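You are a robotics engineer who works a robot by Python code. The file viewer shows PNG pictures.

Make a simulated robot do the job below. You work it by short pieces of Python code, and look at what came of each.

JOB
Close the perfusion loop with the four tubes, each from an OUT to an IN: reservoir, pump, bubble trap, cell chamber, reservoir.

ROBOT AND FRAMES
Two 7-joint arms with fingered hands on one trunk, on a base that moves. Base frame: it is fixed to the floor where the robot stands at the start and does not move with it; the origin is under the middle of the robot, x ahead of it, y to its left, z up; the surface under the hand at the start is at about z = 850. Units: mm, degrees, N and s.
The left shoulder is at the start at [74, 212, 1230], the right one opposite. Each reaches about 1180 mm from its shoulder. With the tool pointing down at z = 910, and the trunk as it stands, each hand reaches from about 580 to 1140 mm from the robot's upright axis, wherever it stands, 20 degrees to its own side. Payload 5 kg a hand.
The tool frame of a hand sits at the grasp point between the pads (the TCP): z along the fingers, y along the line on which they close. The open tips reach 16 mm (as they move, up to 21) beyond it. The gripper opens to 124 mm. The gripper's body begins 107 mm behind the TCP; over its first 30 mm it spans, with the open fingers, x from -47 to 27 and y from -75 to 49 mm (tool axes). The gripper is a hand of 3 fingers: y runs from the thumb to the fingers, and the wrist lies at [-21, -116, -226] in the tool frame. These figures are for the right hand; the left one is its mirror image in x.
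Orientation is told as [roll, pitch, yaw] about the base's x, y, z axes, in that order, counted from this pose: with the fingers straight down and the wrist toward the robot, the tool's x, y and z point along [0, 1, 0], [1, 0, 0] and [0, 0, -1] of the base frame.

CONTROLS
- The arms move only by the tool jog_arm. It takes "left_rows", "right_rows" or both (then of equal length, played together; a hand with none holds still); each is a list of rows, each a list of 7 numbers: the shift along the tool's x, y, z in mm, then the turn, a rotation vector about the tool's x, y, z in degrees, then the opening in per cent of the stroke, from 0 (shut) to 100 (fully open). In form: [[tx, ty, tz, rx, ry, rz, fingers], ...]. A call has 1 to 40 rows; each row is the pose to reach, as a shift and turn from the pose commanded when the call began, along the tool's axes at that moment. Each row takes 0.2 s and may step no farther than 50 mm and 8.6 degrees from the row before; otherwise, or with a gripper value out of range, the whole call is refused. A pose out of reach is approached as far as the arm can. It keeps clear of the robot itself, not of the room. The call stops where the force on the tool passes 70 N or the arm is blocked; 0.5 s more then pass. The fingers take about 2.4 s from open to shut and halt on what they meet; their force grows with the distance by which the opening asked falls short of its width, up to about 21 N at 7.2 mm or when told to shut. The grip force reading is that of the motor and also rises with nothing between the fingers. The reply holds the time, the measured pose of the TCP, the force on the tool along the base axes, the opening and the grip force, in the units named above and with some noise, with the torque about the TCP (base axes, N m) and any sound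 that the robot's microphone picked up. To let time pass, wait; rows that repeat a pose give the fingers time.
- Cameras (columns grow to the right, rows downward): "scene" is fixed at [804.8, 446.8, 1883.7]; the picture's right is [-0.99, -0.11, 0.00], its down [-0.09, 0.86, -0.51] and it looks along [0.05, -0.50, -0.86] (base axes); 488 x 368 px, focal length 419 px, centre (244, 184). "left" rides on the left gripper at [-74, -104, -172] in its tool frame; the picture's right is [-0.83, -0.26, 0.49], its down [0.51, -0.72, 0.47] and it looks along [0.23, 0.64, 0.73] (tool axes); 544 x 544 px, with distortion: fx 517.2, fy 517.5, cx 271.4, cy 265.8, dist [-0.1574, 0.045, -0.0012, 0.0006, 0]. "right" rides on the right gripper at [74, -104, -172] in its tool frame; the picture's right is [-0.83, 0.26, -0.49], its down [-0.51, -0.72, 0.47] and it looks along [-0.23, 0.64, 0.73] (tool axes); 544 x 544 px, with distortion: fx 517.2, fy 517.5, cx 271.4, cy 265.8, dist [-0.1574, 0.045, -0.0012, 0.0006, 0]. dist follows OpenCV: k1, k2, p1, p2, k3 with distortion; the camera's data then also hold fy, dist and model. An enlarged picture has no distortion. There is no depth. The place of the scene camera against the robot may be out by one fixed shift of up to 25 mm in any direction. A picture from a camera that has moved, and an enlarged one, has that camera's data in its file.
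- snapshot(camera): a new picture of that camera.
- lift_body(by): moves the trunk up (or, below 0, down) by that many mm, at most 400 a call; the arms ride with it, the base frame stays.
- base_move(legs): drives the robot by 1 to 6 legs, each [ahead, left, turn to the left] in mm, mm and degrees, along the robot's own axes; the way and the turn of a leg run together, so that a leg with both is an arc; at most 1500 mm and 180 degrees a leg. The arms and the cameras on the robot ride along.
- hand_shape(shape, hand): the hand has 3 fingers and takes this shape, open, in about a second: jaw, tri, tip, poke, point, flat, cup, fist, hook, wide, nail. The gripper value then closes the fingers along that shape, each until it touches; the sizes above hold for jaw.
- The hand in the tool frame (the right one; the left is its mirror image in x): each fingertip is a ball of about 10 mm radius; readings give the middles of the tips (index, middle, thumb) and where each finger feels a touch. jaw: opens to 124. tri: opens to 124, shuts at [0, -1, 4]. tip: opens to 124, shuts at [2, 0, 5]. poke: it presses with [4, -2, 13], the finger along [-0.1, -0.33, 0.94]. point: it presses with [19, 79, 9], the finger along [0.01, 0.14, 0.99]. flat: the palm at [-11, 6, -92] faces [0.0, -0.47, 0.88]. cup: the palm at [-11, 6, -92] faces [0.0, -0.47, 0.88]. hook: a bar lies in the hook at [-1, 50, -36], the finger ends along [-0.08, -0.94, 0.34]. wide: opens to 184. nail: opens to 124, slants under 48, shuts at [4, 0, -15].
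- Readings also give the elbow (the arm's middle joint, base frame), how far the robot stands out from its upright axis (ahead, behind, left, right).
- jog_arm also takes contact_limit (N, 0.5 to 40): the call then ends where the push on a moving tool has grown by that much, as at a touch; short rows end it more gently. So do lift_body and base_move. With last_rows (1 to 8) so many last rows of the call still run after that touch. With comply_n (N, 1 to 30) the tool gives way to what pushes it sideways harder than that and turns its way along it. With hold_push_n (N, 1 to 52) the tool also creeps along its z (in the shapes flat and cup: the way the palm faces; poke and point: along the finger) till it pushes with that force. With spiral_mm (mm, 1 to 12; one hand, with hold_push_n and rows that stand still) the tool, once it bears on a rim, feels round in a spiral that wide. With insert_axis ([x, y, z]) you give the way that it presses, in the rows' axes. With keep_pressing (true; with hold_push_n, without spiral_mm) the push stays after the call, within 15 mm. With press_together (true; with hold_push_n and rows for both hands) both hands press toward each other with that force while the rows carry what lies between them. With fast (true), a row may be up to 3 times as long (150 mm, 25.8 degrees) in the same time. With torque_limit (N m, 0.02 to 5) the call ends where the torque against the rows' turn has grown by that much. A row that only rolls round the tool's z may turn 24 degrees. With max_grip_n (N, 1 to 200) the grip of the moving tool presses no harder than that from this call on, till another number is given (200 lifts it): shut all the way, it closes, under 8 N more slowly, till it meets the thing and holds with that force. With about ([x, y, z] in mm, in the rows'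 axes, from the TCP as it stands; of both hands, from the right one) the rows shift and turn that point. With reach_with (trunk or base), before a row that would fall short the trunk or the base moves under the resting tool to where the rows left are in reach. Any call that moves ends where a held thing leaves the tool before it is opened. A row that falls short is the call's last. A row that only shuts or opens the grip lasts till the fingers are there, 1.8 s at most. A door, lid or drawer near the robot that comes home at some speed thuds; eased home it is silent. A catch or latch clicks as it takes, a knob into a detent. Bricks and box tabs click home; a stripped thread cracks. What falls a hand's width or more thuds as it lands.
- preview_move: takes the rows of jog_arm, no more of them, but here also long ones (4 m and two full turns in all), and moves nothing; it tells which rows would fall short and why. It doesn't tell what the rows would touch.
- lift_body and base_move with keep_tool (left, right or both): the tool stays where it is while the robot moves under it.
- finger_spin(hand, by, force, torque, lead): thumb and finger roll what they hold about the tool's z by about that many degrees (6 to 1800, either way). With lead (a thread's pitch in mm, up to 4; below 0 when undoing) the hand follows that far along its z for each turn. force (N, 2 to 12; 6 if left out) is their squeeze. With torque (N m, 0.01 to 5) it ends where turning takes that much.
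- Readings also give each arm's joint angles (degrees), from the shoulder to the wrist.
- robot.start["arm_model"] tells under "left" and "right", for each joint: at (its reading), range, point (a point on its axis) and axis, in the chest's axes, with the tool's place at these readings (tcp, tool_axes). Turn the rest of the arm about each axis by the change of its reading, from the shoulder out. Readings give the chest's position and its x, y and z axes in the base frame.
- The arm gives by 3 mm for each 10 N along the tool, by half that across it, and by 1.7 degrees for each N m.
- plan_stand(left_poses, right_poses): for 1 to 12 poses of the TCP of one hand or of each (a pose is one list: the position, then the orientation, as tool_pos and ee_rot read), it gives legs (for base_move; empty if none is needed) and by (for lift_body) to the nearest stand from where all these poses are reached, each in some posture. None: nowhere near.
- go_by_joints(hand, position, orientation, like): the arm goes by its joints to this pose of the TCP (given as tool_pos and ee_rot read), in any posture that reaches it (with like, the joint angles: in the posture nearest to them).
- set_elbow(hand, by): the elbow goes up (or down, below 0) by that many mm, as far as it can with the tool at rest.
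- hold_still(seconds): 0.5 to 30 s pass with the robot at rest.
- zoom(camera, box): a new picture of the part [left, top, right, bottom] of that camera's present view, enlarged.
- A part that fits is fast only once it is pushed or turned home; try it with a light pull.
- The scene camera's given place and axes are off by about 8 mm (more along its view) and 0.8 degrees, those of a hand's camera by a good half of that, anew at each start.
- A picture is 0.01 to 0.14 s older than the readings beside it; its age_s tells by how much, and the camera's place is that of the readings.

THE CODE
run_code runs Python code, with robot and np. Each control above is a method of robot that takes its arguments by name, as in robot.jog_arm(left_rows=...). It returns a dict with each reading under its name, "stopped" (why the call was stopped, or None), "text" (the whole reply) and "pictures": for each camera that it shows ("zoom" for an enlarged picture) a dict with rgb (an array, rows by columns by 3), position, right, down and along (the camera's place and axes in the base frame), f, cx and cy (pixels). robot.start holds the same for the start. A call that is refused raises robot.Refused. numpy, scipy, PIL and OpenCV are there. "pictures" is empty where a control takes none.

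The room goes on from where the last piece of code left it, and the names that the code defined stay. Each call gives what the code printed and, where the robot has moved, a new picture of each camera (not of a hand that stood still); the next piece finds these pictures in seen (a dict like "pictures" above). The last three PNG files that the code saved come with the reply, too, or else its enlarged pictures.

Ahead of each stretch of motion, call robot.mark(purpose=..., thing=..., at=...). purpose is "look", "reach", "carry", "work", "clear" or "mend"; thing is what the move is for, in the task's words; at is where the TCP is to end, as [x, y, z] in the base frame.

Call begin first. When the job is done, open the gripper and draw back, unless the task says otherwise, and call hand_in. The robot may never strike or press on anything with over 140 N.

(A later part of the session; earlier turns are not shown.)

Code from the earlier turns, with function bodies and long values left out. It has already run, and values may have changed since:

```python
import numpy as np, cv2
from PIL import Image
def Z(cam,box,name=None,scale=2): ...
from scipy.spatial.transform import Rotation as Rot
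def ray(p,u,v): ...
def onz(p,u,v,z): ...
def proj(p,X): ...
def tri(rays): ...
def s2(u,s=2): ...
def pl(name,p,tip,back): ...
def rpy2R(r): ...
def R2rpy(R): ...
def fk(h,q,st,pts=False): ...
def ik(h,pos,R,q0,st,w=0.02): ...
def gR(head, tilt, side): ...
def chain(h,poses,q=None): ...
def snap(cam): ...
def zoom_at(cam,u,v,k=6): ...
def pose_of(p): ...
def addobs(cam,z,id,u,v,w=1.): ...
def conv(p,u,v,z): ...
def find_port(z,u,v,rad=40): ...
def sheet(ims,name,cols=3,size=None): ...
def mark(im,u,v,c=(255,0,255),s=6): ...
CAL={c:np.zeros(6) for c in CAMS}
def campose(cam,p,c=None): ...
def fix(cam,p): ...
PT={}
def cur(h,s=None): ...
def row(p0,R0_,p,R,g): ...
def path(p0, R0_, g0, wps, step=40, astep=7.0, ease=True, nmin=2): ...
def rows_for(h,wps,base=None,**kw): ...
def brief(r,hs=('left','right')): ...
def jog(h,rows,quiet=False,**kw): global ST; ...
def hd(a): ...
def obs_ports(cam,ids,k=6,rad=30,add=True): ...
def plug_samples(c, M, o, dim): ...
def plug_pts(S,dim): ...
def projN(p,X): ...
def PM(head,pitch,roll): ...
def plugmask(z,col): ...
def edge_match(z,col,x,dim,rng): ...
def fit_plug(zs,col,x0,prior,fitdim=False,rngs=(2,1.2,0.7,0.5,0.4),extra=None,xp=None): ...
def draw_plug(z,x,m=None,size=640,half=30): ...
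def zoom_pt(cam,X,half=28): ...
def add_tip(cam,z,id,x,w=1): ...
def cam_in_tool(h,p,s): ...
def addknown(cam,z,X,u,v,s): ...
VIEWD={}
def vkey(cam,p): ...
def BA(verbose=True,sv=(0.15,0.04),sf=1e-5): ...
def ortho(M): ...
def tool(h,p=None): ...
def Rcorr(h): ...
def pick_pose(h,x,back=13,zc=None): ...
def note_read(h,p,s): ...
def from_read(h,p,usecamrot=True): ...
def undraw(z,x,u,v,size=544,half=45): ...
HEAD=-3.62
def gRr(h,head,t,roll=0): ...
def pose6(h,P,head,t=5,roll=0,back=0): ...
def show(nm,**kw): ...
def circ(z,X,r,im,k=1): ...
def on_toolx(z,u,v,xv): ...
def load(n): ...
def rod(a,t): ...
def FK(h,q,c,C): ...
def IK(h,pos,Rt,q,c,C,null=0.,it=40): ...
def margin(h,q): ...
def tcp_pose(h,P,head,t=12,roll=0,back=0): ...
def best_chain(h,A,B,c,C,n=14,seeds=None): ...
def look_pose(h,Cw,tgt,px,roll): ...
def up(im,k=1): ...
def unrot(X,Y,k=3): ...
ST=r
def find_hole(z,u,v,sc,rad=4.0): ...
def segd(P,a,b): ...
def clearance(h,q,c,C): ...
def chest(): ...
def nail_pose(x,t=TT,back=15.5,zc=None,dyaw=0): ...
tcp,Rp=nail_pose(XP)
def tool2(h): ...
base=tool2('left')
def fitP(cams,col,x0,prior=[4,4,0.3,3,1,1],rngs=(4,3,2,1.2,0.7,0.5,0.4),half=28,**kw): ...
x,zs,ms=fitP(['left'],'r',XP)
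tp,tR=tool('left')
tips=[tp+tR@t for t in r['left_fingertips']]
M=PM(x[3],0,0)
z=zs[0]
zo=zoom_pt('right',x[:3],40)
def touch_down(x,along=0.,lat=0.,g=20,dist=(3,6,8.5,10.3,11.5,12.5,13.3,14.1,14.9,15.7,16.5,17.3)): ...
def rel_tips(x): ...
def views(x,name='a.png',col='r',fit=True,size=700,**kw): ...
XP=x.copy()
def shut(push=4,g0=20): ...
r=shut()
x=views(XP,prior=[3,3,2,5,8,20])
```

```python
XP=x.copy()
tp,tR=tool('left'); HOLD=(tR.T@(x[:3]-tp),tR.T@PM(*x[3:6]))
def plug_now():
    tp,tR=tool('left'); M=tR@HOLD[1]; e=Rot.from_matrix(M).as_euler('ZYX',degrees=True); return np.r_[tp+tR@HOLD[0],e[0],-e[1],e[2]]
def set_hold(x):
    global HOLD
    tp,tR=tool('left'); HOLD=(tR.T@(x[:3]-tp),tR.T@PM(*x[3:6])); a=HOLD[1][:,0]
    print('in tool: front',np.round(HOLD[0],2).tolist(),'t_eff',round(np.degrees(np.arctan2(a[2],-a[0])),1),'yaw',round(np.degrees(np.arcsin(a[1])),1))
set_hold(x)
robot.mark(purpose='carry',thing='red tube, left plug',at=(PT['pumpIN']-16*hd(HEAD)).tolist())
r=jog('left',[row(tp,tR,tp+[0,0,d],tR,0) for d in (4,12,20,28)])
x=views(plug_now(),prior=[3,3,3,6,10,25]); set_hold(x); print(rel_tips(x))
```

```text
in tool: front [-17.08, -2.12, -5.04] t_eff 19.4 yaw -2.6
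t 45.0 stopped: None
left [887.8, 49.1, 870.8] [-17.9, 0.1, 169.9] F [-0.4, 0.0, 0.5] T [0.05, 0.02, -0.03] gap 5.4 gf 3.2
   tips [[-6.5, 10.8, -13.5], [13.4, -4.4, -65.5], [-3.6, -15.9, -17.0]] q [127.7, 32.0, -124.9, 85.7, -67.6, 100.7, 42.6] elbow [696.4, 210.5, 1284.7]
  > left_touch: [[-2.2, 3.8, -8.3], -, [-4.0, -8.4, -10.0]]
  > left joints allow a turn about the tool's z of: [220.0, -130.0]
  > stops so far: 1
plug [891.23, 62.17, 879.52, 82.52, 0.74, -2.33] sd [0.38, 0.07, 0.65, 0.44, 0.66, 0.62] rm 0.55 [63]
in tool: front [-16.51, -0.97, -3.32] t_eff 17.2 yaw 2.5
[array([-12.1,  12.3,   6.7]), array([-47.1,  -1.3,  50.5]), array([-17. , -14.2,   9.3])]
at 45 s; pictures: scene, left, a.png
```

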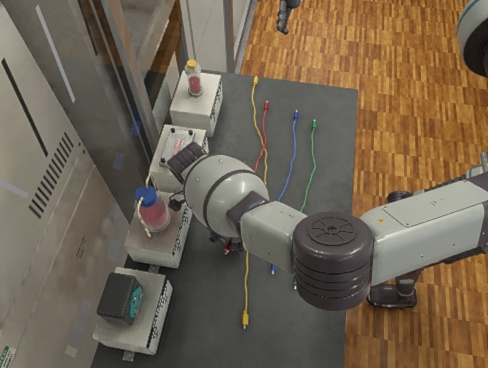

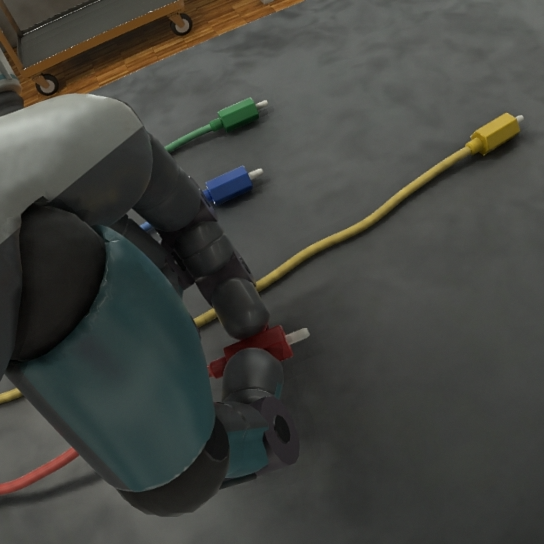

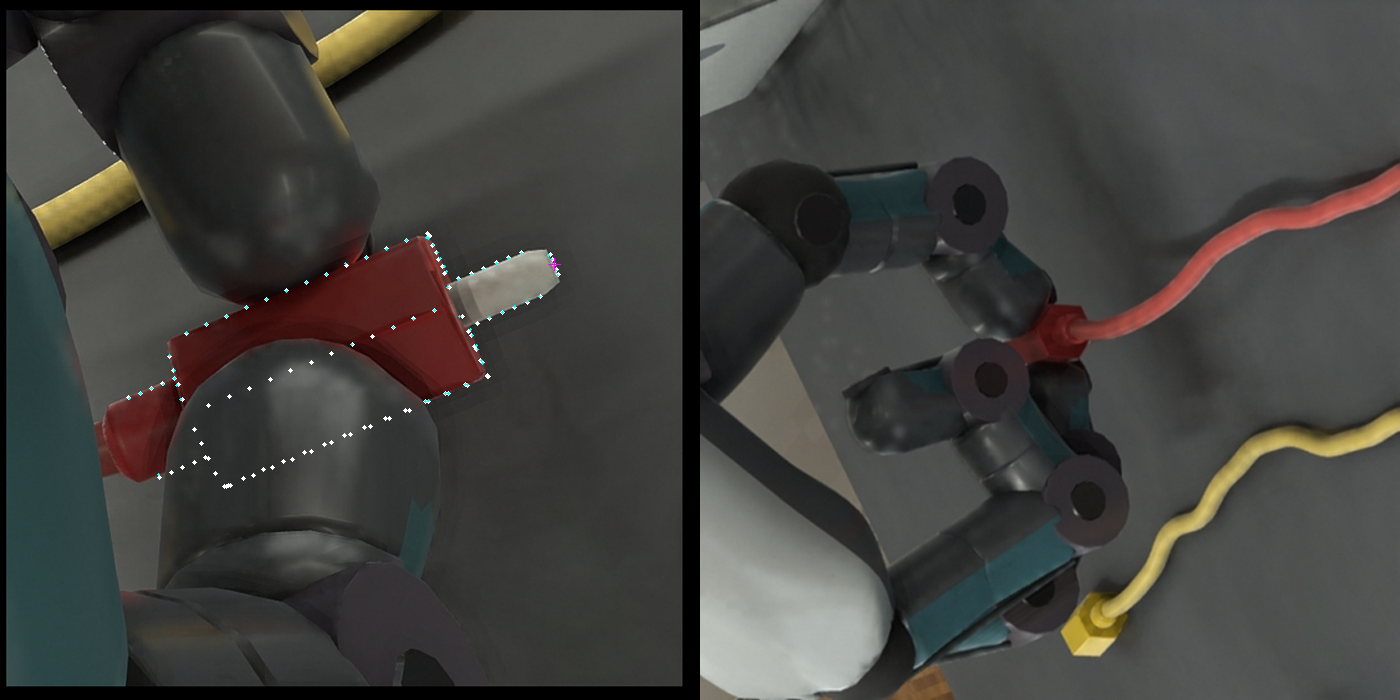

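```python
XP=x.copy()
zo=zoom_pt('right',x[:3]-16*hd(x[3]),10)
u=proj(fix('right',zo),x[:3]-20*hd(x[3])).astype(int)
im=zo['rgb'][u[1]-70:u[1]+70,u[0]-70:u[0]+70]; im=np.clip(im.astype(float)*1.8,0,255).astype(np.uint8)
im=cv2.resize(cv2.rotate(im,cv2.ROTATE_90_CLOCKWISE),(900,900),interpolation=cv2.INTER_CUBIC)
zs_=zoom_pt('scene',x[:3]); u=proj(fix('scene',zs_),x[:3]-12*hd(x[3])).astype(int)
im2=zs_['rgb'][u[1]-70:u[1]+70,u[0]-70:u[0]+70]; im2=cv2.resize(np.clip(im2.astype(float)*1.8,0,255).astype(np.uint8),(900,900),interpolation=cv2.INTER_CUBIC)
sheet([im,im2],'a.png',2)
```

```text
at 45 s; pictures: a.png
```

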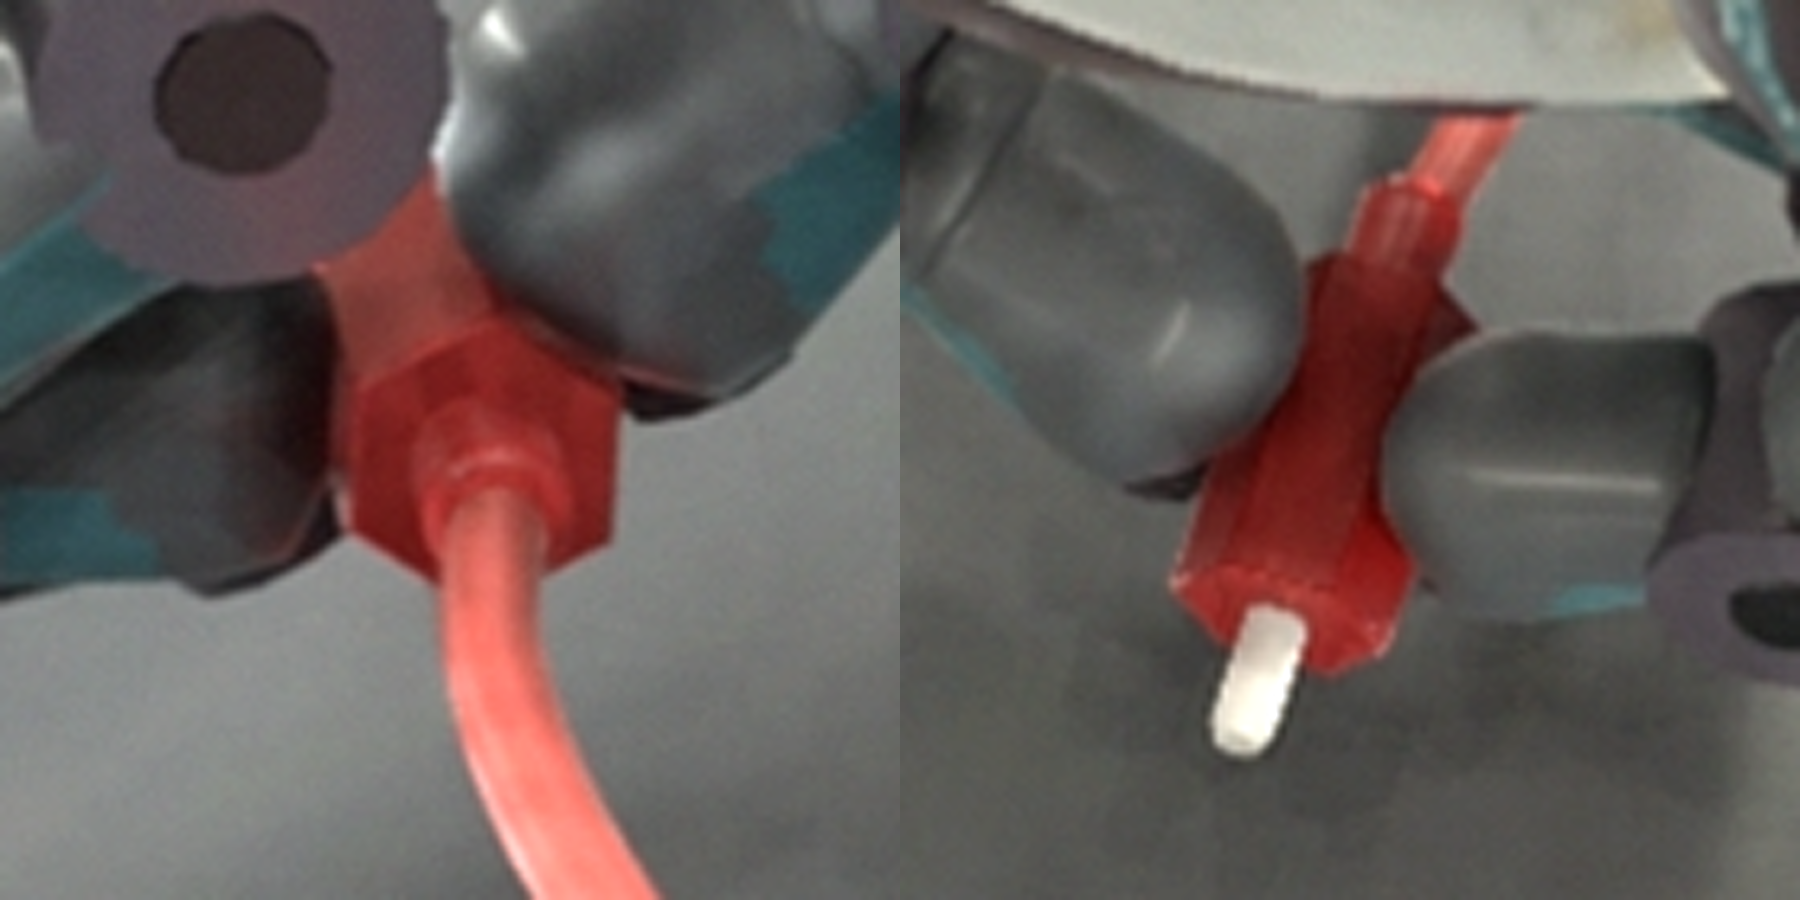

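```python
r=jog('left',[[0,0,0,0,0,0,0]]*4,max_grip_n=10)
x=views(plug_now(),prior=[3,3,3,6,10,25]); set_hold(x); print(rel_tips(x))
```

```text
t 45.8 stopped: None
left [887.9, 49.2, 870.6] [-18.0, 0.1, 170.0] F [-0.5, -1.2, -0.2] T [0.01, -0.04, -0.01] gap 4.8 gf 4.3
   tips [[-6.5, 10.8, -13.5], [12.0, -4.4, -67.2], [-3.4, -15.8, -15.8]] q [127.7, 32.0, -124.9, 85.7, -67.6, 100.7, 42.7] elbow [696.4, 210.5, 1284.7]
  > left_mean force: [0.1, 0.04, -0.41]
  > left_touch: [[-3.2, 4.5, -7.4], -, [-2.4, -7.6, -9.9]]
  > right_mean force: [0.09, 0.14, -0.04]
  > left joints allow a turn about the tool's z of: [220.0, -130.0]
  > stops so far: 1
plug [891.19, 62.48, 879.35, 83.58, 1.26, -2.37] sd [0.38, 0.07, 0.64, 0.39, 0.57, 0.68] rm 0.5 [61]
in tool: front [-16.71, -0.75, -3.24] t_eff 16.7 yaw 3.5
[array([-12. ,  12.3,   6.8]), array([-46.1,  -0.6,  53. ]), array([-17.3, -14. ,   8.2])]
at 46 s; pictures: scene, a.png
```

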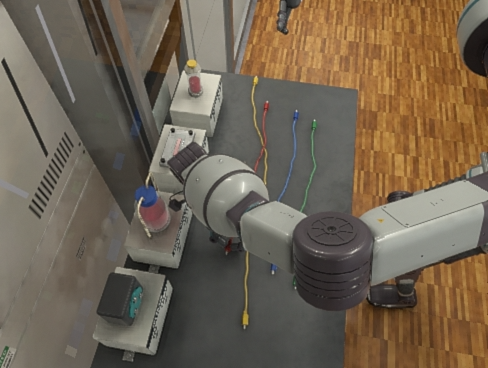

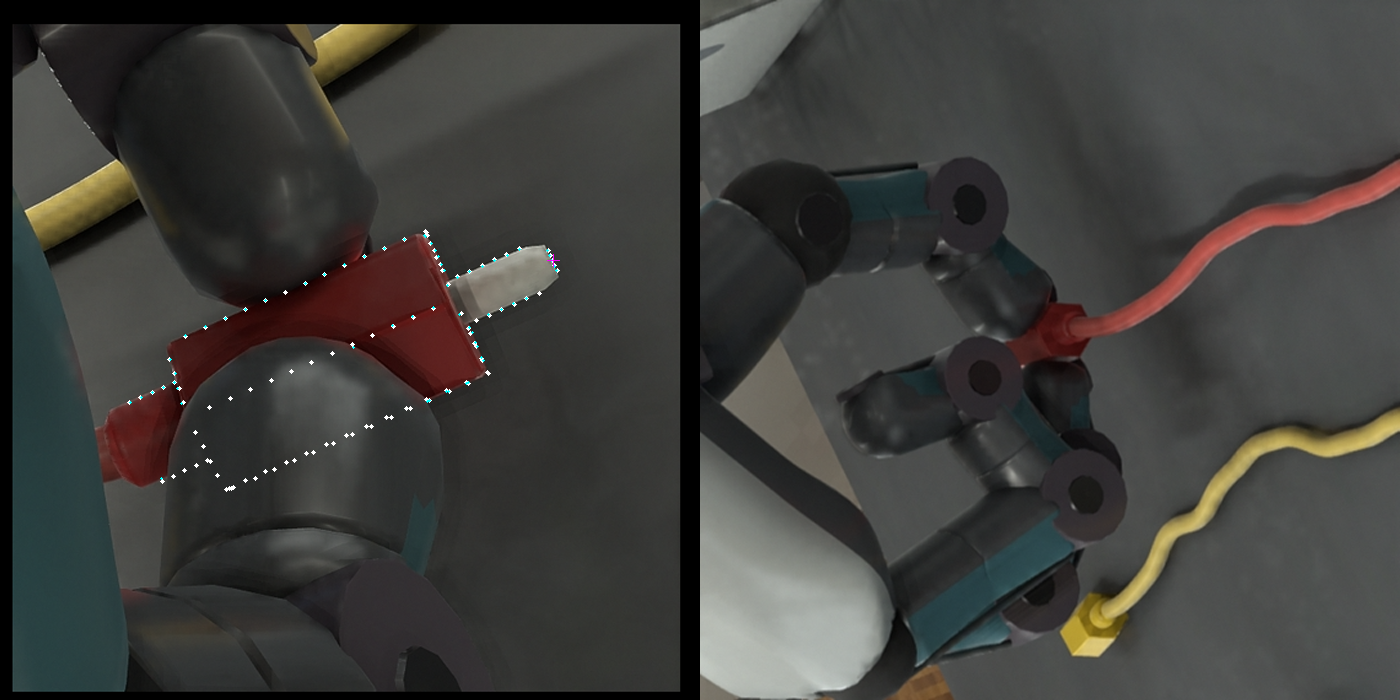

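```python
HEAD=-3.55
def tool_for(front,head,pitch=0,roll=0):
    # tool pose that puts the held plug's front face at 'front' with this heading and pitch; roll 0: tool y level
    a=HOLD[1][:,0]; d=PM(head,pitch,0)[:,0]; left=np.cross([0,0,1.],hd(head))
    R=Rot.align_vectors([d,left],[a,[0,1,0]],weights=[1e5,1])[0].as_matrix()
    R=Rot.from_rotvec(d*np.radians(roll)).as_matrix()@R
    return np.array(front)-R@HOLD[0],R
def check_path(h,base,rows):
    q=np.array(ST[h+'_joint angles']); p0,R=base; worst={}; mm=99; ey=-1e9
    for rw in rows:
        q,e,P=IK(h,p0+R@rw[:3],R@Rot.from_rotvec(np.radians(rw[3:6])).as_matrix(),q,*chest()); mm=min(mm,margin(h,q)); ey=max(ey,P[3][1])
        for k,v in clearance(h,q,*chest()).items(): worst[k]=min(worst.get(k,1e9),v)
    print('rows',len(rows),'clear',worst,'margin',round(mm),'elbow y max',round(ey),'q end',np.round(q))
def go(wps,check=True,**kw):
    base=tool2('left'); jk={k:kw.pop(k) for k in list(kw) if k in ('contact_limit','max_grip_n')}
    rows=rows_for('left',wps,base=base,**kw)
    if check:
        check_path('left',base,rows); pv=robot.preview_move(left_rows=rows)
        assert pv['text'].startswith('every row'),pv['text']
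    return jog('left',rows,**jk)
port=PT['pumpIN']; zc=port[2]
wps=[tool_for([880,130,zc+3],66)+(0,),tool_for([905,240,zc+3],28)+(0,),tool_for(port-(9+45)*hd(HEAD)+[0,6,0],HEAD)+(0,)]
base=tool2('left'); rows=rows_for('left',wps,base=base,step=22,astep=6); check_path('left',base,rows)
for k in range(1,2):
    q=np.array(ST['left_joint angles'])
    for w in wps+[tool_for(port,HEAD)]:
        q,e,P=IK('left',w[0],w[1],q,*chest()); print(clearance('left',q,*chest()),P[5],P[3])
```

```text
rows 17 clear {'wrist': 23, 'cam': 23, 'bulb': 101, 'flange': 55} margin 4 elbow y max 383 q end [ 144.   60. -143.  103. -125.   71.  -37.]
{'wrist': 48, 'cam': 54, 'bulb': 153, 'flange': 79} [ 935.6  -12.3 1093.6] [ 660.5  263.  1305.4]
{'wrist': 129, 'cam': 105, 'bulb': 250, 'flange': 152} [ 861.1   93.7 1093.6] [ 577.1  347.3 1320.3]
{'wrist': 150, 'cam': 86, 'bulb': 270, 'flange': 122} [ 856.4  191.4 1090.6] [ 526.4  384.8 1314.2]
{'wrist': 108, 'cam': 48, 'bulb': 228, 'flange': 69} [ 910.3  182.1 1090.6] [ 570.   353.9 1316.4]
at 46 s; pictures: none, as the robot has not moved
```

```python
r=go(wps,step=22,astep=6)
x=views(plug_now(),prior=[3,3,3,6,10,25]); set_hold(x); print(rel_tips(x))
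```

```text
rows 17 clear {'wrist': 23, 'cam': 23, 'bulb': 101, 'flange': 55} margin 4 elbow y max 383 q end [ 144.   60. -143.  103. -125.   71.  -37.]
t 49.8 stopped: None
left [956.4, 295.1, 881.2] [-16.8, 0.1, 82.5] F [-0.5, -0.9, -0.1] T [0.03, -0.02, 0.02] gap 3.9 gf 4.9
   tips [[-6.5, 10.8, -13.5], [12.3, -3.1, -71.0], [-3.4, -15.8, -15.8]] q [128.1, 65.8, -120.8, 102.8, -131.2, 78.3, -43.4] elbow [502.7, 403.8, 1254.4]
  > left_touch: [[-3.1, 3.2, -8.0], -, [-2.3, -9.6, -8.9]]
  > left joints allow a turn about the tool's z of: [90.0, -240.0]
  > stops so far: 1
plug [969.79, 292.8, 888.34, -5.1, 2.39, -3.06] sd [0.04, 0.36, 0.61, 0.31, 0.45, 0.67] rm 0.56 [64]
in tool: front [-16.3, -0.03, -2.17] t_eff 14.4 yaw 2.1
[array([-11.9,  11.3,   8.5]), array([-44.9,  -1.2,  59.5]), array([-16.5, -15.1,  10. ])]
at 50 s; pictures: scene, left, a.png
```

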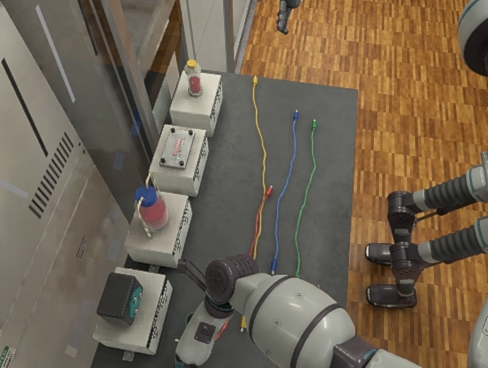

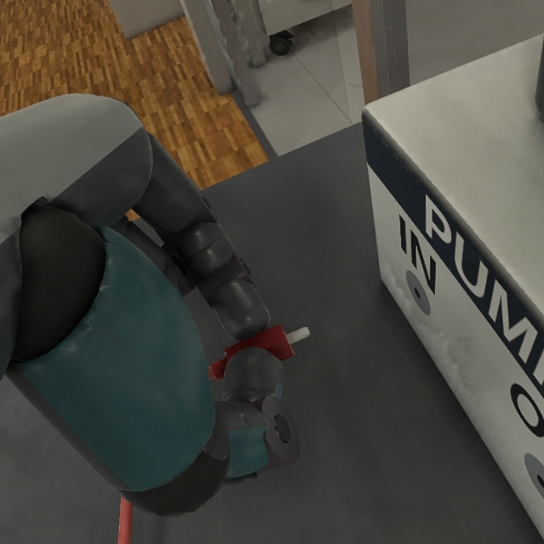

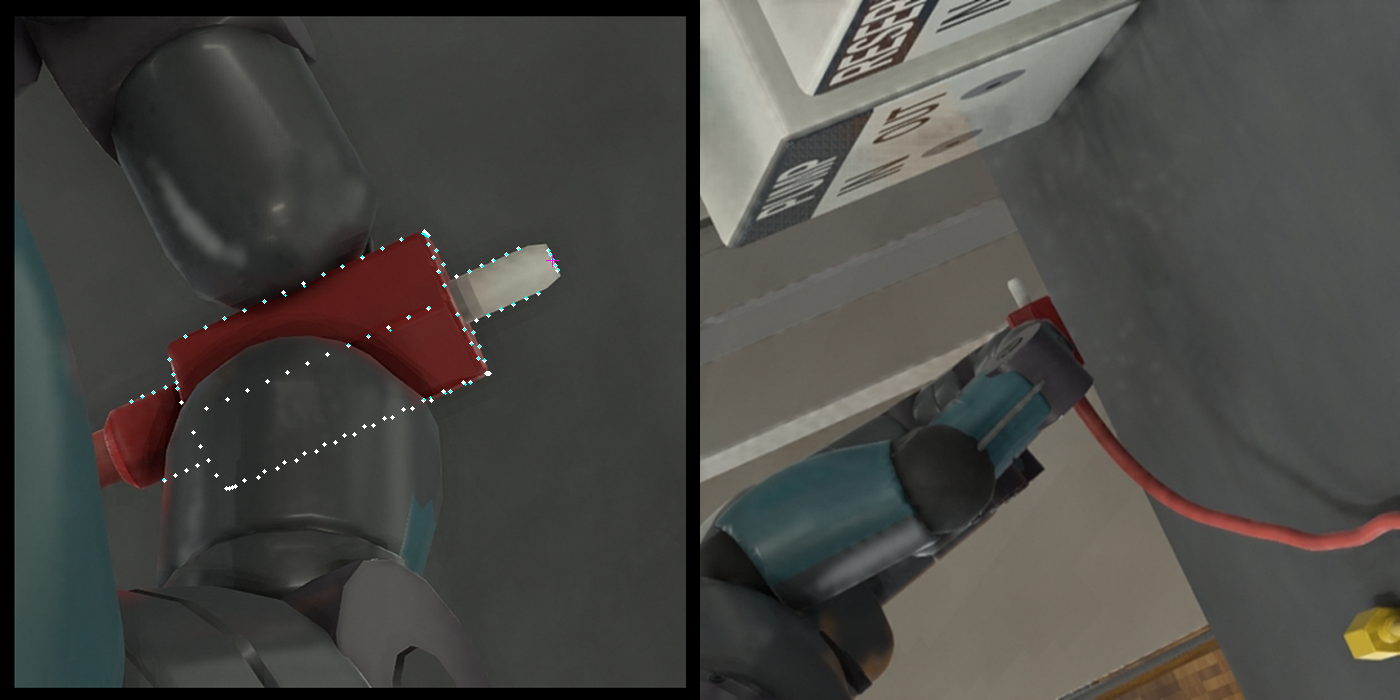

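```python
OBSV=[v for k,v in VIEWD.items() if k[0]=='right' and abs(k[1]-793.3)<1][0].copy()
def fixo(cam,p):
    c=CAL[cam]+(OBSV if cam=='right' else 0); o,M=campose(cam,p,c); q=dict(p); q.update(position=o,right=M[:,0],down=M[:,1],along=M[:,2]); return q
def hole_shift(cam,id,rad=3.0,show=None):
    z=fixo(cam,zoom_pt(cam,PT[id],20)); u,v=proj(z,PT[id]); sc=z['f']/((PT[id]-z['position'])@z['along'])
    a,b,n=find_hole(z,u,v,sc,rad); o,d=ray(z,a,b); w=PT[id]-o; s=w-(w@d)*d
    if show is not None:
        k=300/(24*sc); A=np.array([[k,0,150-k*a],[0,k,150-k*b]]); show.append(mark(cv2.warpAffine(z['rgb'],A,(300,300),flags=cv2.INTER_CUBIC),150,150,s=3))
    return s,n/sc/sc
SH={'left':np.zeros(3),'right':np.zeros(3),'scene':np.zeros(3)}
def measure(port,col,own=True,obs_ids=None,scene=False,name='a.png',prior=[3,3,3,5,6,15],rngs=(3,2,1.2,0.7,0.5,0.4)):
    show=[]
    ss=[hole_shift('right',i,show=show) for i in (obs_ids or [port])]; print('obs shifts',[(s.round(2).tolist(),round(n,1)) for s,n in ss]); SH['right']=np.mean([s for s,n in ss],0)
    if own:
        s,n=hole_shift('left',port,show=show); print('own shift',s.round(2).tolist(),round(n,1)); SH['left']=s
    cams=['left','right']
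    if scene:
        s,n=hole_shift('scene',port,show=show); print('scene shift',s.round(2).tolist(),round(n,1)); SH['scene']=s; cams.append('scene')
    x0=plug_now(); ctr=x0[:3]-8*PM(*x0[3:6])[:,0]; zs=[]
    for c in cams:
        z=fixo(c,zoom_pt(c,ctr,28)); z['position']=z['position']+SH[c]; zs.append(z)
    x0[:3]+=SH['left']
    x,sd,ms,rm=fit_plug(zs,col,x0,prior,rngs=rngs); x=x[:6]
    F=PM(HEAD,0,0); tip=F.T@(x[:3]+9*PM(*x[3:6])[:,0]-PT[port])
    print('tip (ahead,left,up) from hole',tip.round(2).tolist(),'yaw',round(x[3]-HEAD,1),'pitch',round(x[4],1),'roll',round(x[5],1),'sd',sd[:6].round(2).tolist(),'rm',round(rm,2),[len(m) for m in ms])
    xx=x.copy(); xx[:3]-=SH['left']; set_hold(xx)
    ims=[]
    for z,m in zip(zs,ms):
        im=draw_plug(z,x,m,600,26); 
        sc=z['f']/((x[:3]-z['position'])@z['along']); c_=projN(z,(x[:3]-10*PM(*x[3:6])[:,0])[None])[0]; k=600/(52*sc); u=(projN(z,PT[port][None])[0]-c_)*k+300
        ims.append(mark(im,*u,c=(0,255,0)))
    if show:
        S=np.zeros((600,600,3),np.uint8)
        for i,s_ in enumerate(show[:4]): S[i//2*300:i//2*300+300,i%2*300:i%2*300+300]=s_
        ims.append(S)
    sheet(ims,name,3 if len(ims)==3 else 2)
    return x,tip
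x,tip=measure('pumpIN','r',obs_ids=['pumpIN','pumpOUT','resIN'])
```

```text
obs shifts [([-0.2, 0.08, 0.17], np.float64(4.6)), ([-0.04, 0.01, 0.0], np.float64(4.1)), ([-0.08, 0.01, -0.03], np.float64(3.2))]
own shift [1.4, -0.24, 0.34] 4.7
tip (ahead,left,up) from hole [-44.5, 4.71, 0.78] yaw -1.5 pitch 2.9 roll -3.8 sd [0.03, 0.07, 0.07, 0.25, 0.26, 0.64] rm 0.68 [58, 43]
in tool: front [-16.42, -0.44, -2.51] t_eff 13.9 yaw 2.1
at 50 s; pictures: a.png
```

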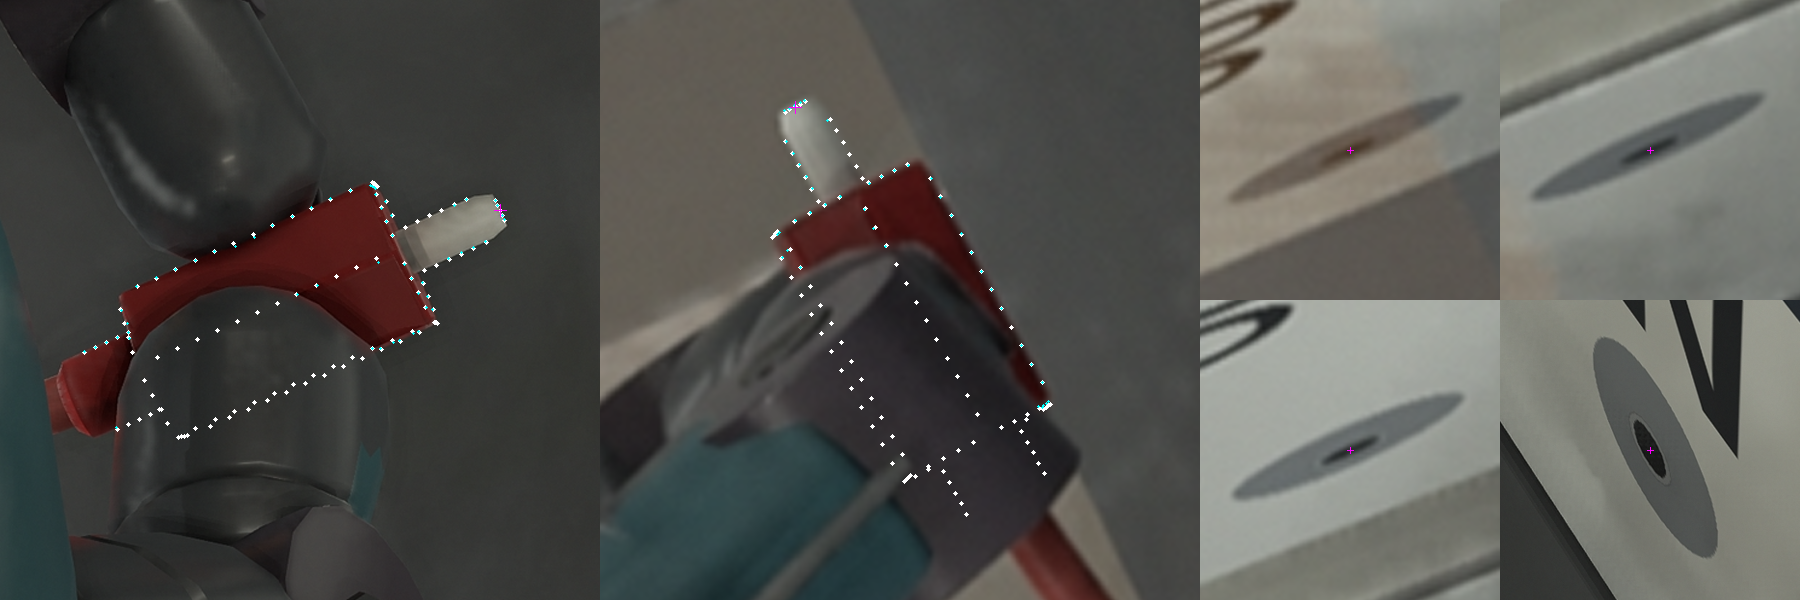

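```python
def approach(port,standoff,step=12,dl=0.,du=0.,keepR=False,**kw):
    tp,tR=tool('left'); F=PM(HEAD,0,0)
    p,R=tool_for(PT[port]+F@[-9-standoff,dl,du],HEAD)
    if keepR: R=tR; p=PT[port]+F@[-standoff,dl,du]-R@(HOLD[0]+9*HOLD[1][:,0])
    p=p-SH['left']
    return jog('left',rows_for('left',[(p,R,0)],base=(tp,tR),step=step,astep=2),**kw)
r=approach('pumpIN',18)
x,tip=measure('pumpIN','r',obs_ids=['pumpIN','pumpOUT','resIN'])
```

```text
t 51.5 stopped: None
left [981.6, 288.2, 881.3] [-14.0, 0.1, 84.2] F [-0.6, 0.1, 0.4] T [-0.01, -0.01, 0.03] gap 3.9 gf 4.5
   tips [[-6.5, 10.8, -13.5], [11.7, -2.3, -69.8], [-3.4, -15.8, -15.8]] q [128.1, 61.0, -121.0, 97.3, -126.6, 79.4, -44.9] elbow [535.4, 386.6, 1258.8]
  > left_touch: [[-3.1, 3.0, -8.3], -, [-2.4, -8.2, -9.3]]
  > left joints allow a turn about the tool's z of: [90.0, -240.0]
  > stops so far: 1
obs shifts [([-0.21, 0.11, 0.32], np.float64(4.4)), ([-0.06, 0.02, 0.02], np.float64(4.0)), ([-0.09, 0.04, 0.07], np.float64(3.0))]
own shift [-1.42, -2.32, -1.62] 4.3
tip (ahead,left,up) from hole [-20.25, -3.51, -0.03] yaw 0.5 pitch -0.4 roll -1.1 sd [0.04, 0.07, 0.07, 0.26, 0.25, 0.67] rm 0.59 [54, 19]
in tool: front [-17.31, -2.14, -5.32] t_eff 14.4 yaw 2.8
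at 51 s; pictures: scene, left, a.png
```

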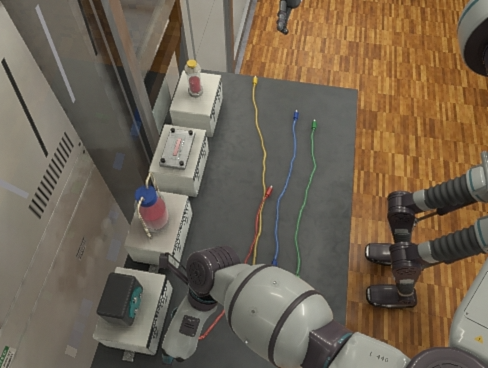

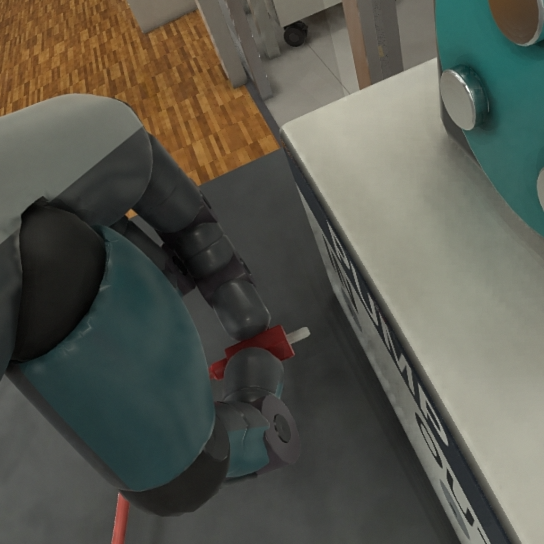

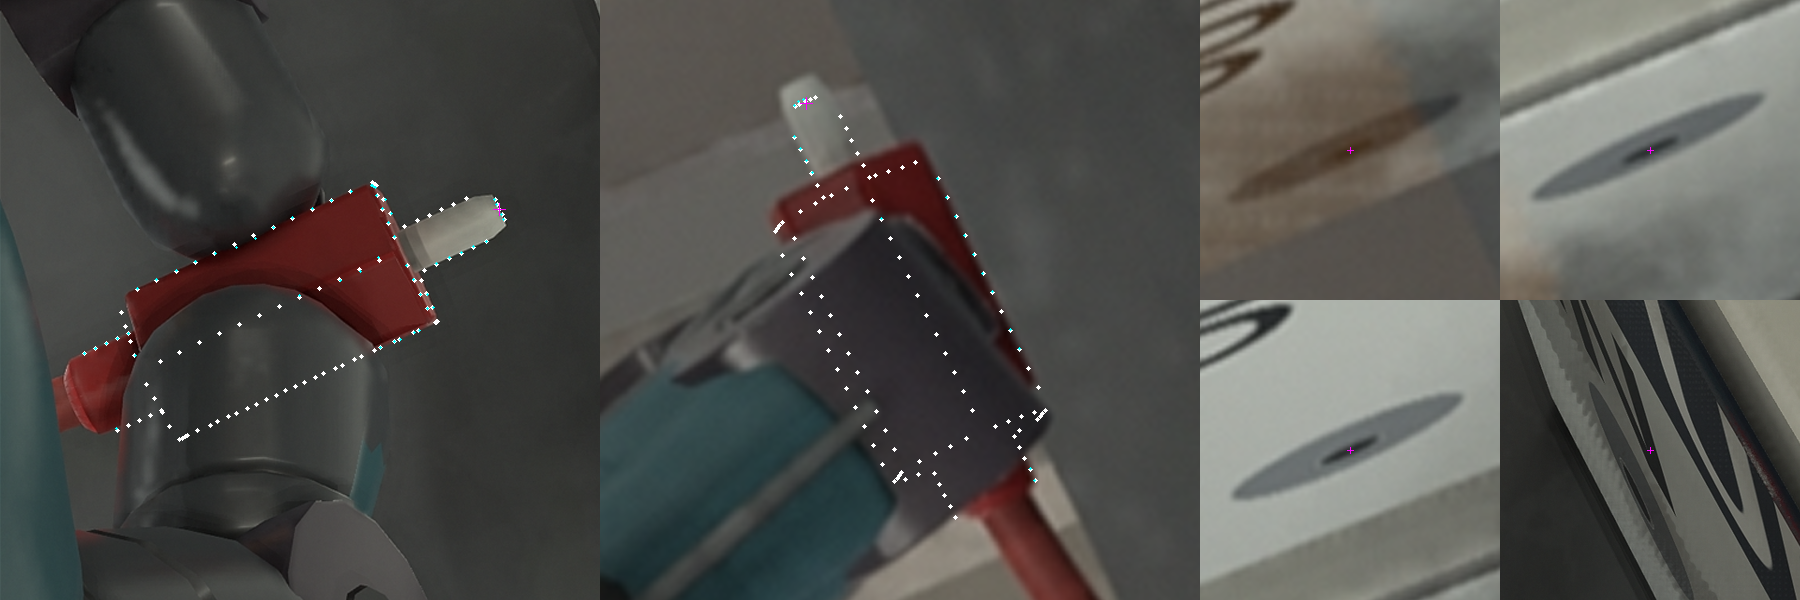

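```python
def face_view(cam,id,stretch=4,half=16,shift=None):
    z=fixo(cam,zoom_pt(cam,PT[id],12)); 
    if shift is not None: z['position']=z['position']+shift
    F=PM(HEAD,0,0); c=proj(z,PT[id]); sc=z['f']/((PT[id]-z['position'])@z['along'])
    w=PT[id]-z['position']; t=np.cross(F[:,0],w); t/=np.linalg.norm(t)
    e1=proj(z,PT[id]+t)-c; e1/=np.linalg.norm(e1); e2=np.array([-e1[1],e1[0]])
    if (proj(z,PT[id]-F[:,0])-c)@e2<0: e2=-e2
    k=600/(2*half*sc); B=np.array([e1*k,e2*k*stretch]); A=np.c_[B,np.array([300,300])-B@c]
    im=cv2.warpAffine(z['rgb'],A,(600,600),flags=cv2.INTER_CUBIC)
    return z,A,im
def shift_from(z,A,id,X,Y):
    a,b=np.linalg.solve(A[:,:2],np.array([X,Y])-A[:,2]); o,d=ray(z,a,b); w=PT[id]-o; return w-(w@d)*d
z,A,im=face_view('left','pumpIN'); im=np.clip(im.astype(float)*2,0,255).astype(np.uint8)
Image.fromarray(mark(im,300,300)).resize((900,900)).save('a.png')
```

```text
at 51 s; pictures: a.png
```

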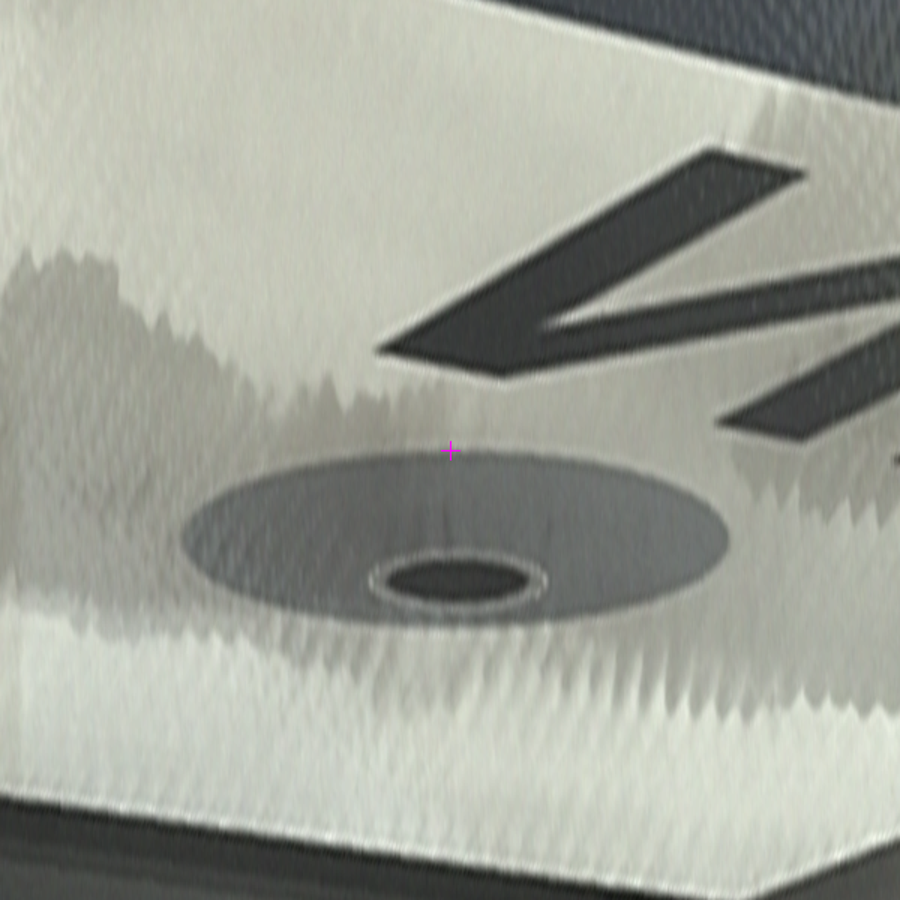

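```python
def own_hole(id,cam='left',show=None):
    z=fixo(cam,snap(cam)); w=PT[id]-z['position']; sn=abs(w@hd(HEAD))/np.linalg.norm(w)
    z,A,im=face_view(cam,id,stretch=float(np.clip(0.35/max(sn,1e-3),1,6)))
    g=cv2.GaussianBlur(im.astype(np.float32).mean(2),(0,0),2); best=None
    for th in np.linspace(g.min()+4,np.percentile(g,60),30):
        n,lab,stt,cen=cv2.connectedComponentsWithStats((g<th).astype(np.uint8))
        for i in range(1,n):
            x0,y0,w_,h_,ar=stt[i]
            if 70<w_<125 and 5<h_<w_ and abs(cen[i][0]-300)<110 and abs(cen[i][1]-300)<260:
                yy,xx=np.nonzero(lab[y0:y0+h_,x0:x0+w_]==i); e=((xx+.5-w_/2)/(w_/2))**2+((yy+.5-h_/2)/(h_/2))**2
                sco=abs(ar/(w_*h_)-0.785)+(e>1.1).mean()*2+abs(w_-96)/200
                if best is None or sco<best[0]: best=(sco,cen[i],w_,h_)
    if best is None or best[0]>0.2:
        print('hole not found',best)
        if show is not None: show.append(cv2.resize(np.clip(im*1.6,0,255).astype(np.uint8),(300,300)))
        return None
    if show is not None: show.append(cv2.resize(mark(np.clip(im*1.6,0,255).astype(np.uint8),*best[1],s=10),(300,300)))
    return shift_from(z,A,id,*best[1])
_hs=hole_shift
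def hole_shift(cam,id,rad=3.0,show=None):
    if cam=='left':
        s=own_hole(id,show=show); return (SH['left'] if s is None else s),0.
    return _hs(cam,id,rad,show)
HOLD=(np.array([-16.42,-0.44,-2.51]),HOLD[1])
x,tip=measure('pumpIN','r',obs_ids=['pumpOUT','resIN'])
```

```text
obs shifts [([-0.06, 0.02, 0.01], np.float64(4.0)), ([-0.09, 0.04, 0.05], np.float64(3.0))]
own shift [1.13, -0.32, -0.05] 0.0
tip (ahead,left,up) from hole [-17.96, 0.06, -0.93] yaw 0.1 pitch 0.0 roll -3.5 sd [0.04, 0.08, 0.07, 0.26, 0.25, 0.68] rm 0.64 [54, 35]
in tool: front [-16.51, -0.66, -2.89] t_eff 14.0 yaw 2.4
at 51 s; pictures: a.png
```

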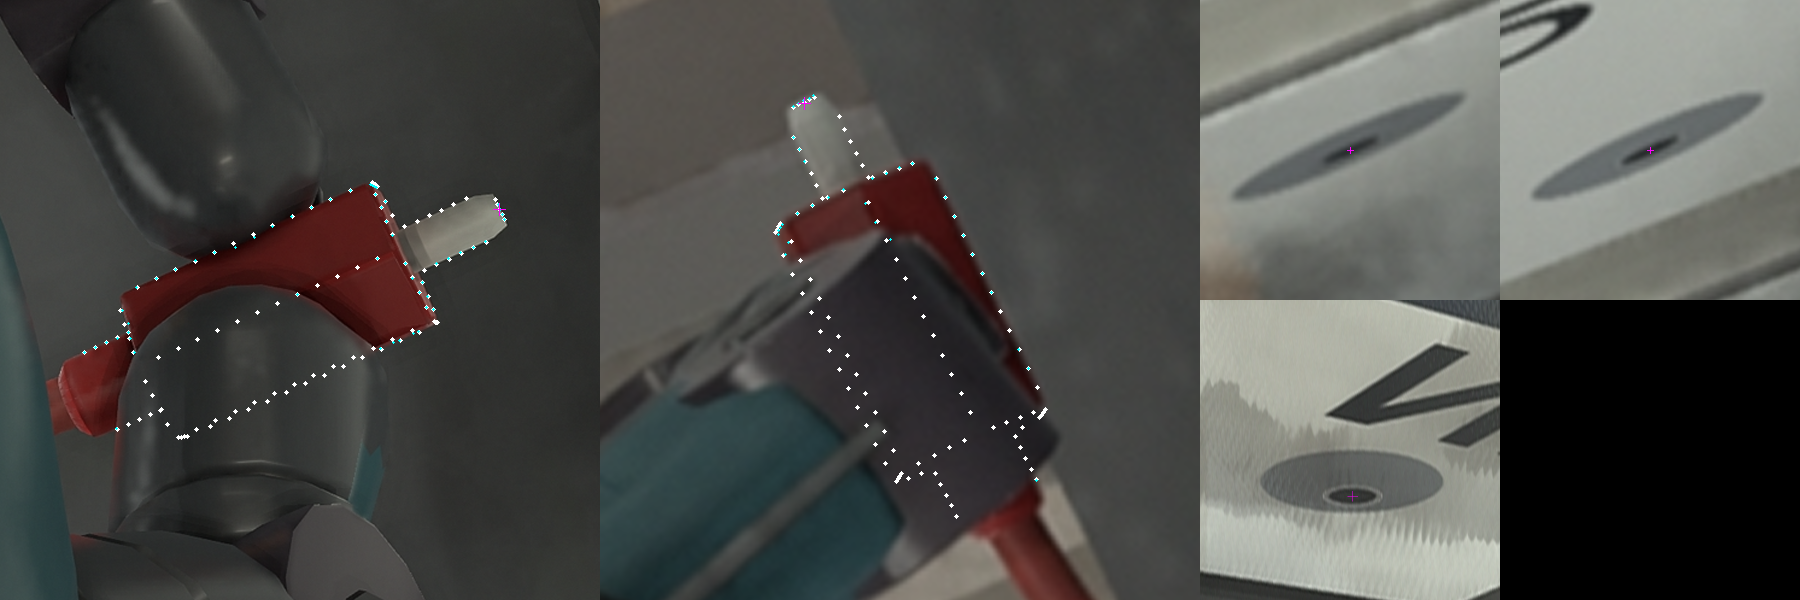

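```python
r=approach('pumpIN',3,step=6,keepR=True)
x,tip=measure('pumpIN','r',own=False,obs_ids=['pumpOUT','resIN'])
```

```text
t 52.8 stopped: None
left [995.4, 288.1, 881.6] [-14.0, 0.1, 84.2] F [0.7, -0.4, 0.4] T [0.02, 0.02, -0.02] gap 3.9 gf 4.2
   tips [[-6.5, 10.8, -13.5], [11.7, -2.3, -69.8], [-3.4, -15.8, -15.8]] q [127.5, 59.5, -120.4, 94.9, -125.9, 78.9, -45.7] elbow [548.8, 376.2, 1259.3]
  > left_touch: [[-3.3, 3.0, -7.3], -, [-1.0, -8.1, -8.9]]
  > left joints allow a turn about the tool's z of: [90.0, -240.0]
  > stops so far: 1
obs shifts [([-0.08, 0.02, -0.0], np.float64(4.1)), ([-0.13, 0.02, -0.03], np.float64(3.3))]
tip (ahead,left,up) from hole [-2.8, -0.63, -0.18] yaw 0.3 pitch -0.0 roll -3.1 sd [0.05, 0.08, 0.09, 0.29, 0.34, 0.63] rm 0.61 [54, 14]
in tool: front [-16.86, -1.34, -4.03] t_eff 14.1 yaw 2.6
at 53 s; pictures: scene, left, a.png
```

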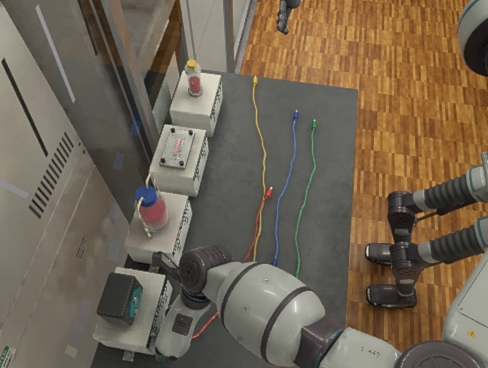

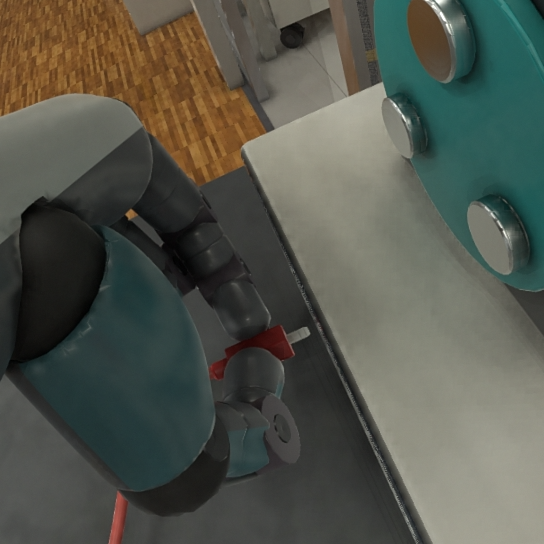

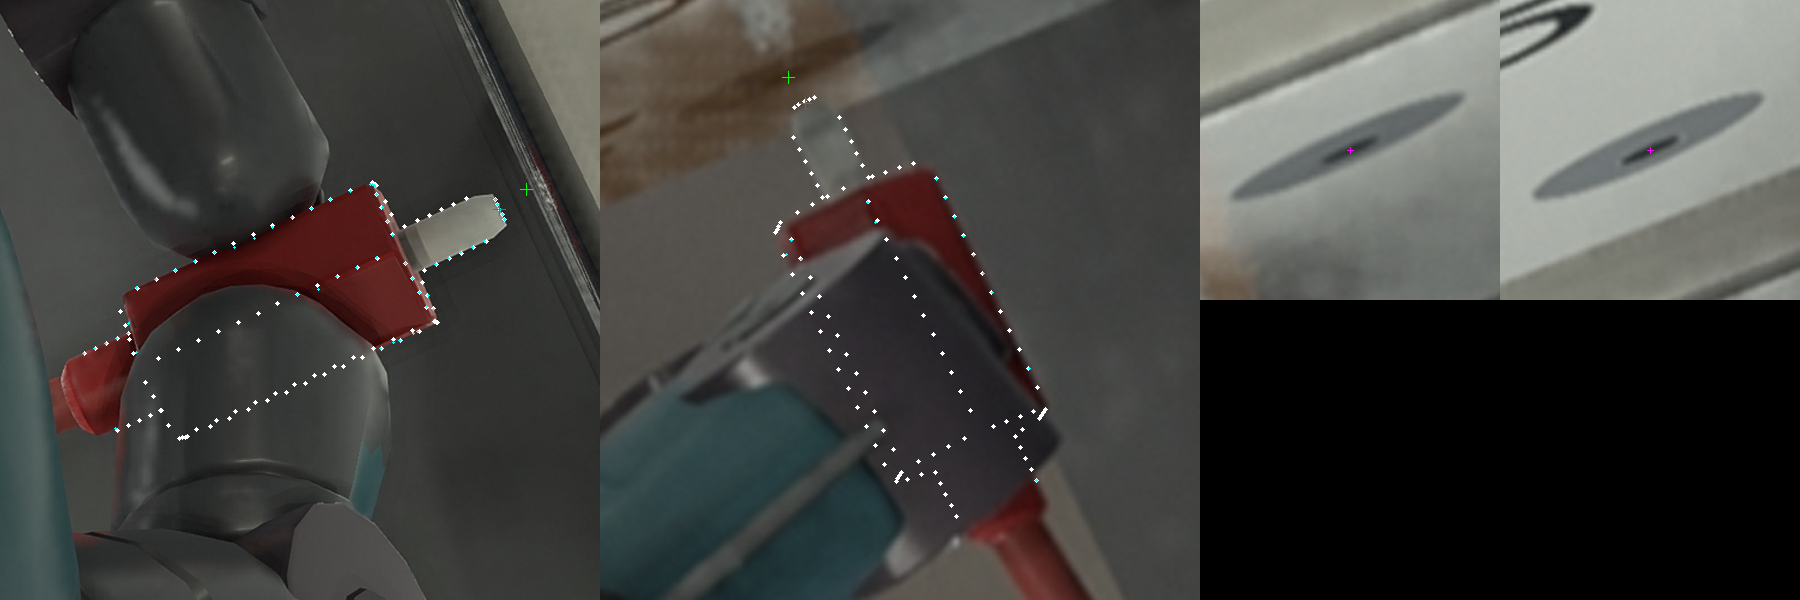

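```python
robot.mark(purpose='work',thing='red tube plug into pump IN',at=(cur('left')[0]+12*hd(HEAD)).tolist())
def push_in(dist,lim=3.5,step=1.0,dl=0,du=0,g=0):
    tp,tR=tool('left'); F=PM(HEAD,0,0); n=int(np.ceil(abs(dist)/step))
    rows=[row(tp,tR,tp+F@[dist*(i+1)/n,dl*min(1,(i+1)/2),du*min(1,(i+1)/2)],tR,g) for i in range(n)]
    a=cur('left')[0]; r=jog('left',rows,**({'contact_limit':lim} if lim else {})); print('moved',F.T@(cur('left')[0]-a),'by cam',F.T@(tool('left')[0]-tp)); return r
r=push_in(12.5,du=0.2)
x,tip=measure('pumpIN','r',own=False,obs_ids=['pumpOUT','resIN'])
```

```text
t 55.4 stopped: stopped in row 10 (left hand): the force on the tool changed by as much as was asked; the commanded pose now lies on the row's line, as far along as the tool got
left [1002.6, 287.1, 881.0] [-14.0, 0.1, 84.1] F [-0.6, -0.6, -1.5] T [0.0, 0.02, -0.01] gap 4.7 gf 9.8
   tips [[-6.1, 10.2, -14.4], [11.8, -2.8, -71.3], [-3.4, -15.8, -15.8]] q [127.1, 58.8, -120.1, 93.7, -125.7, 78.6, -46.1] elbow [554.6, 373.0, 1261.2]
  > left_touch: [[-3.8, 3.8, -6.9], -, [-2.9, -8.8, -9.3]]
  > left joints allow a turn about the tool's z of: [90.0, -250.0]
  > stops so far: 1
  > stopped in row 10 (left hand): the force on the tool changed by as much as was asked; the commanded pose now lies on the row's line, as far along as the tool got
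moved [ 7.2 -0.6 -0.6] by cam [6.9 2.  1.3]
obs shifts [([-0.06, 0.01, -0.01], np.float64(4.1)), ([-0.09, 0.03, 0.03], np.float64(3.3))]
tip (ahead,left,up) from hole [3.04, 2.17, -0.48] yaw -0.0 pitch -0.5 roll -0.8 sd [0.06, 0.1, 0.12, 0.36, 0.46, 0.77] rm 0.62 [46, 21]
in tool: front [-15.43, -0.49, -2.84] t_eff 14.6 yaw 2.2
at 55 s; pictures: scene, left, a.png
```

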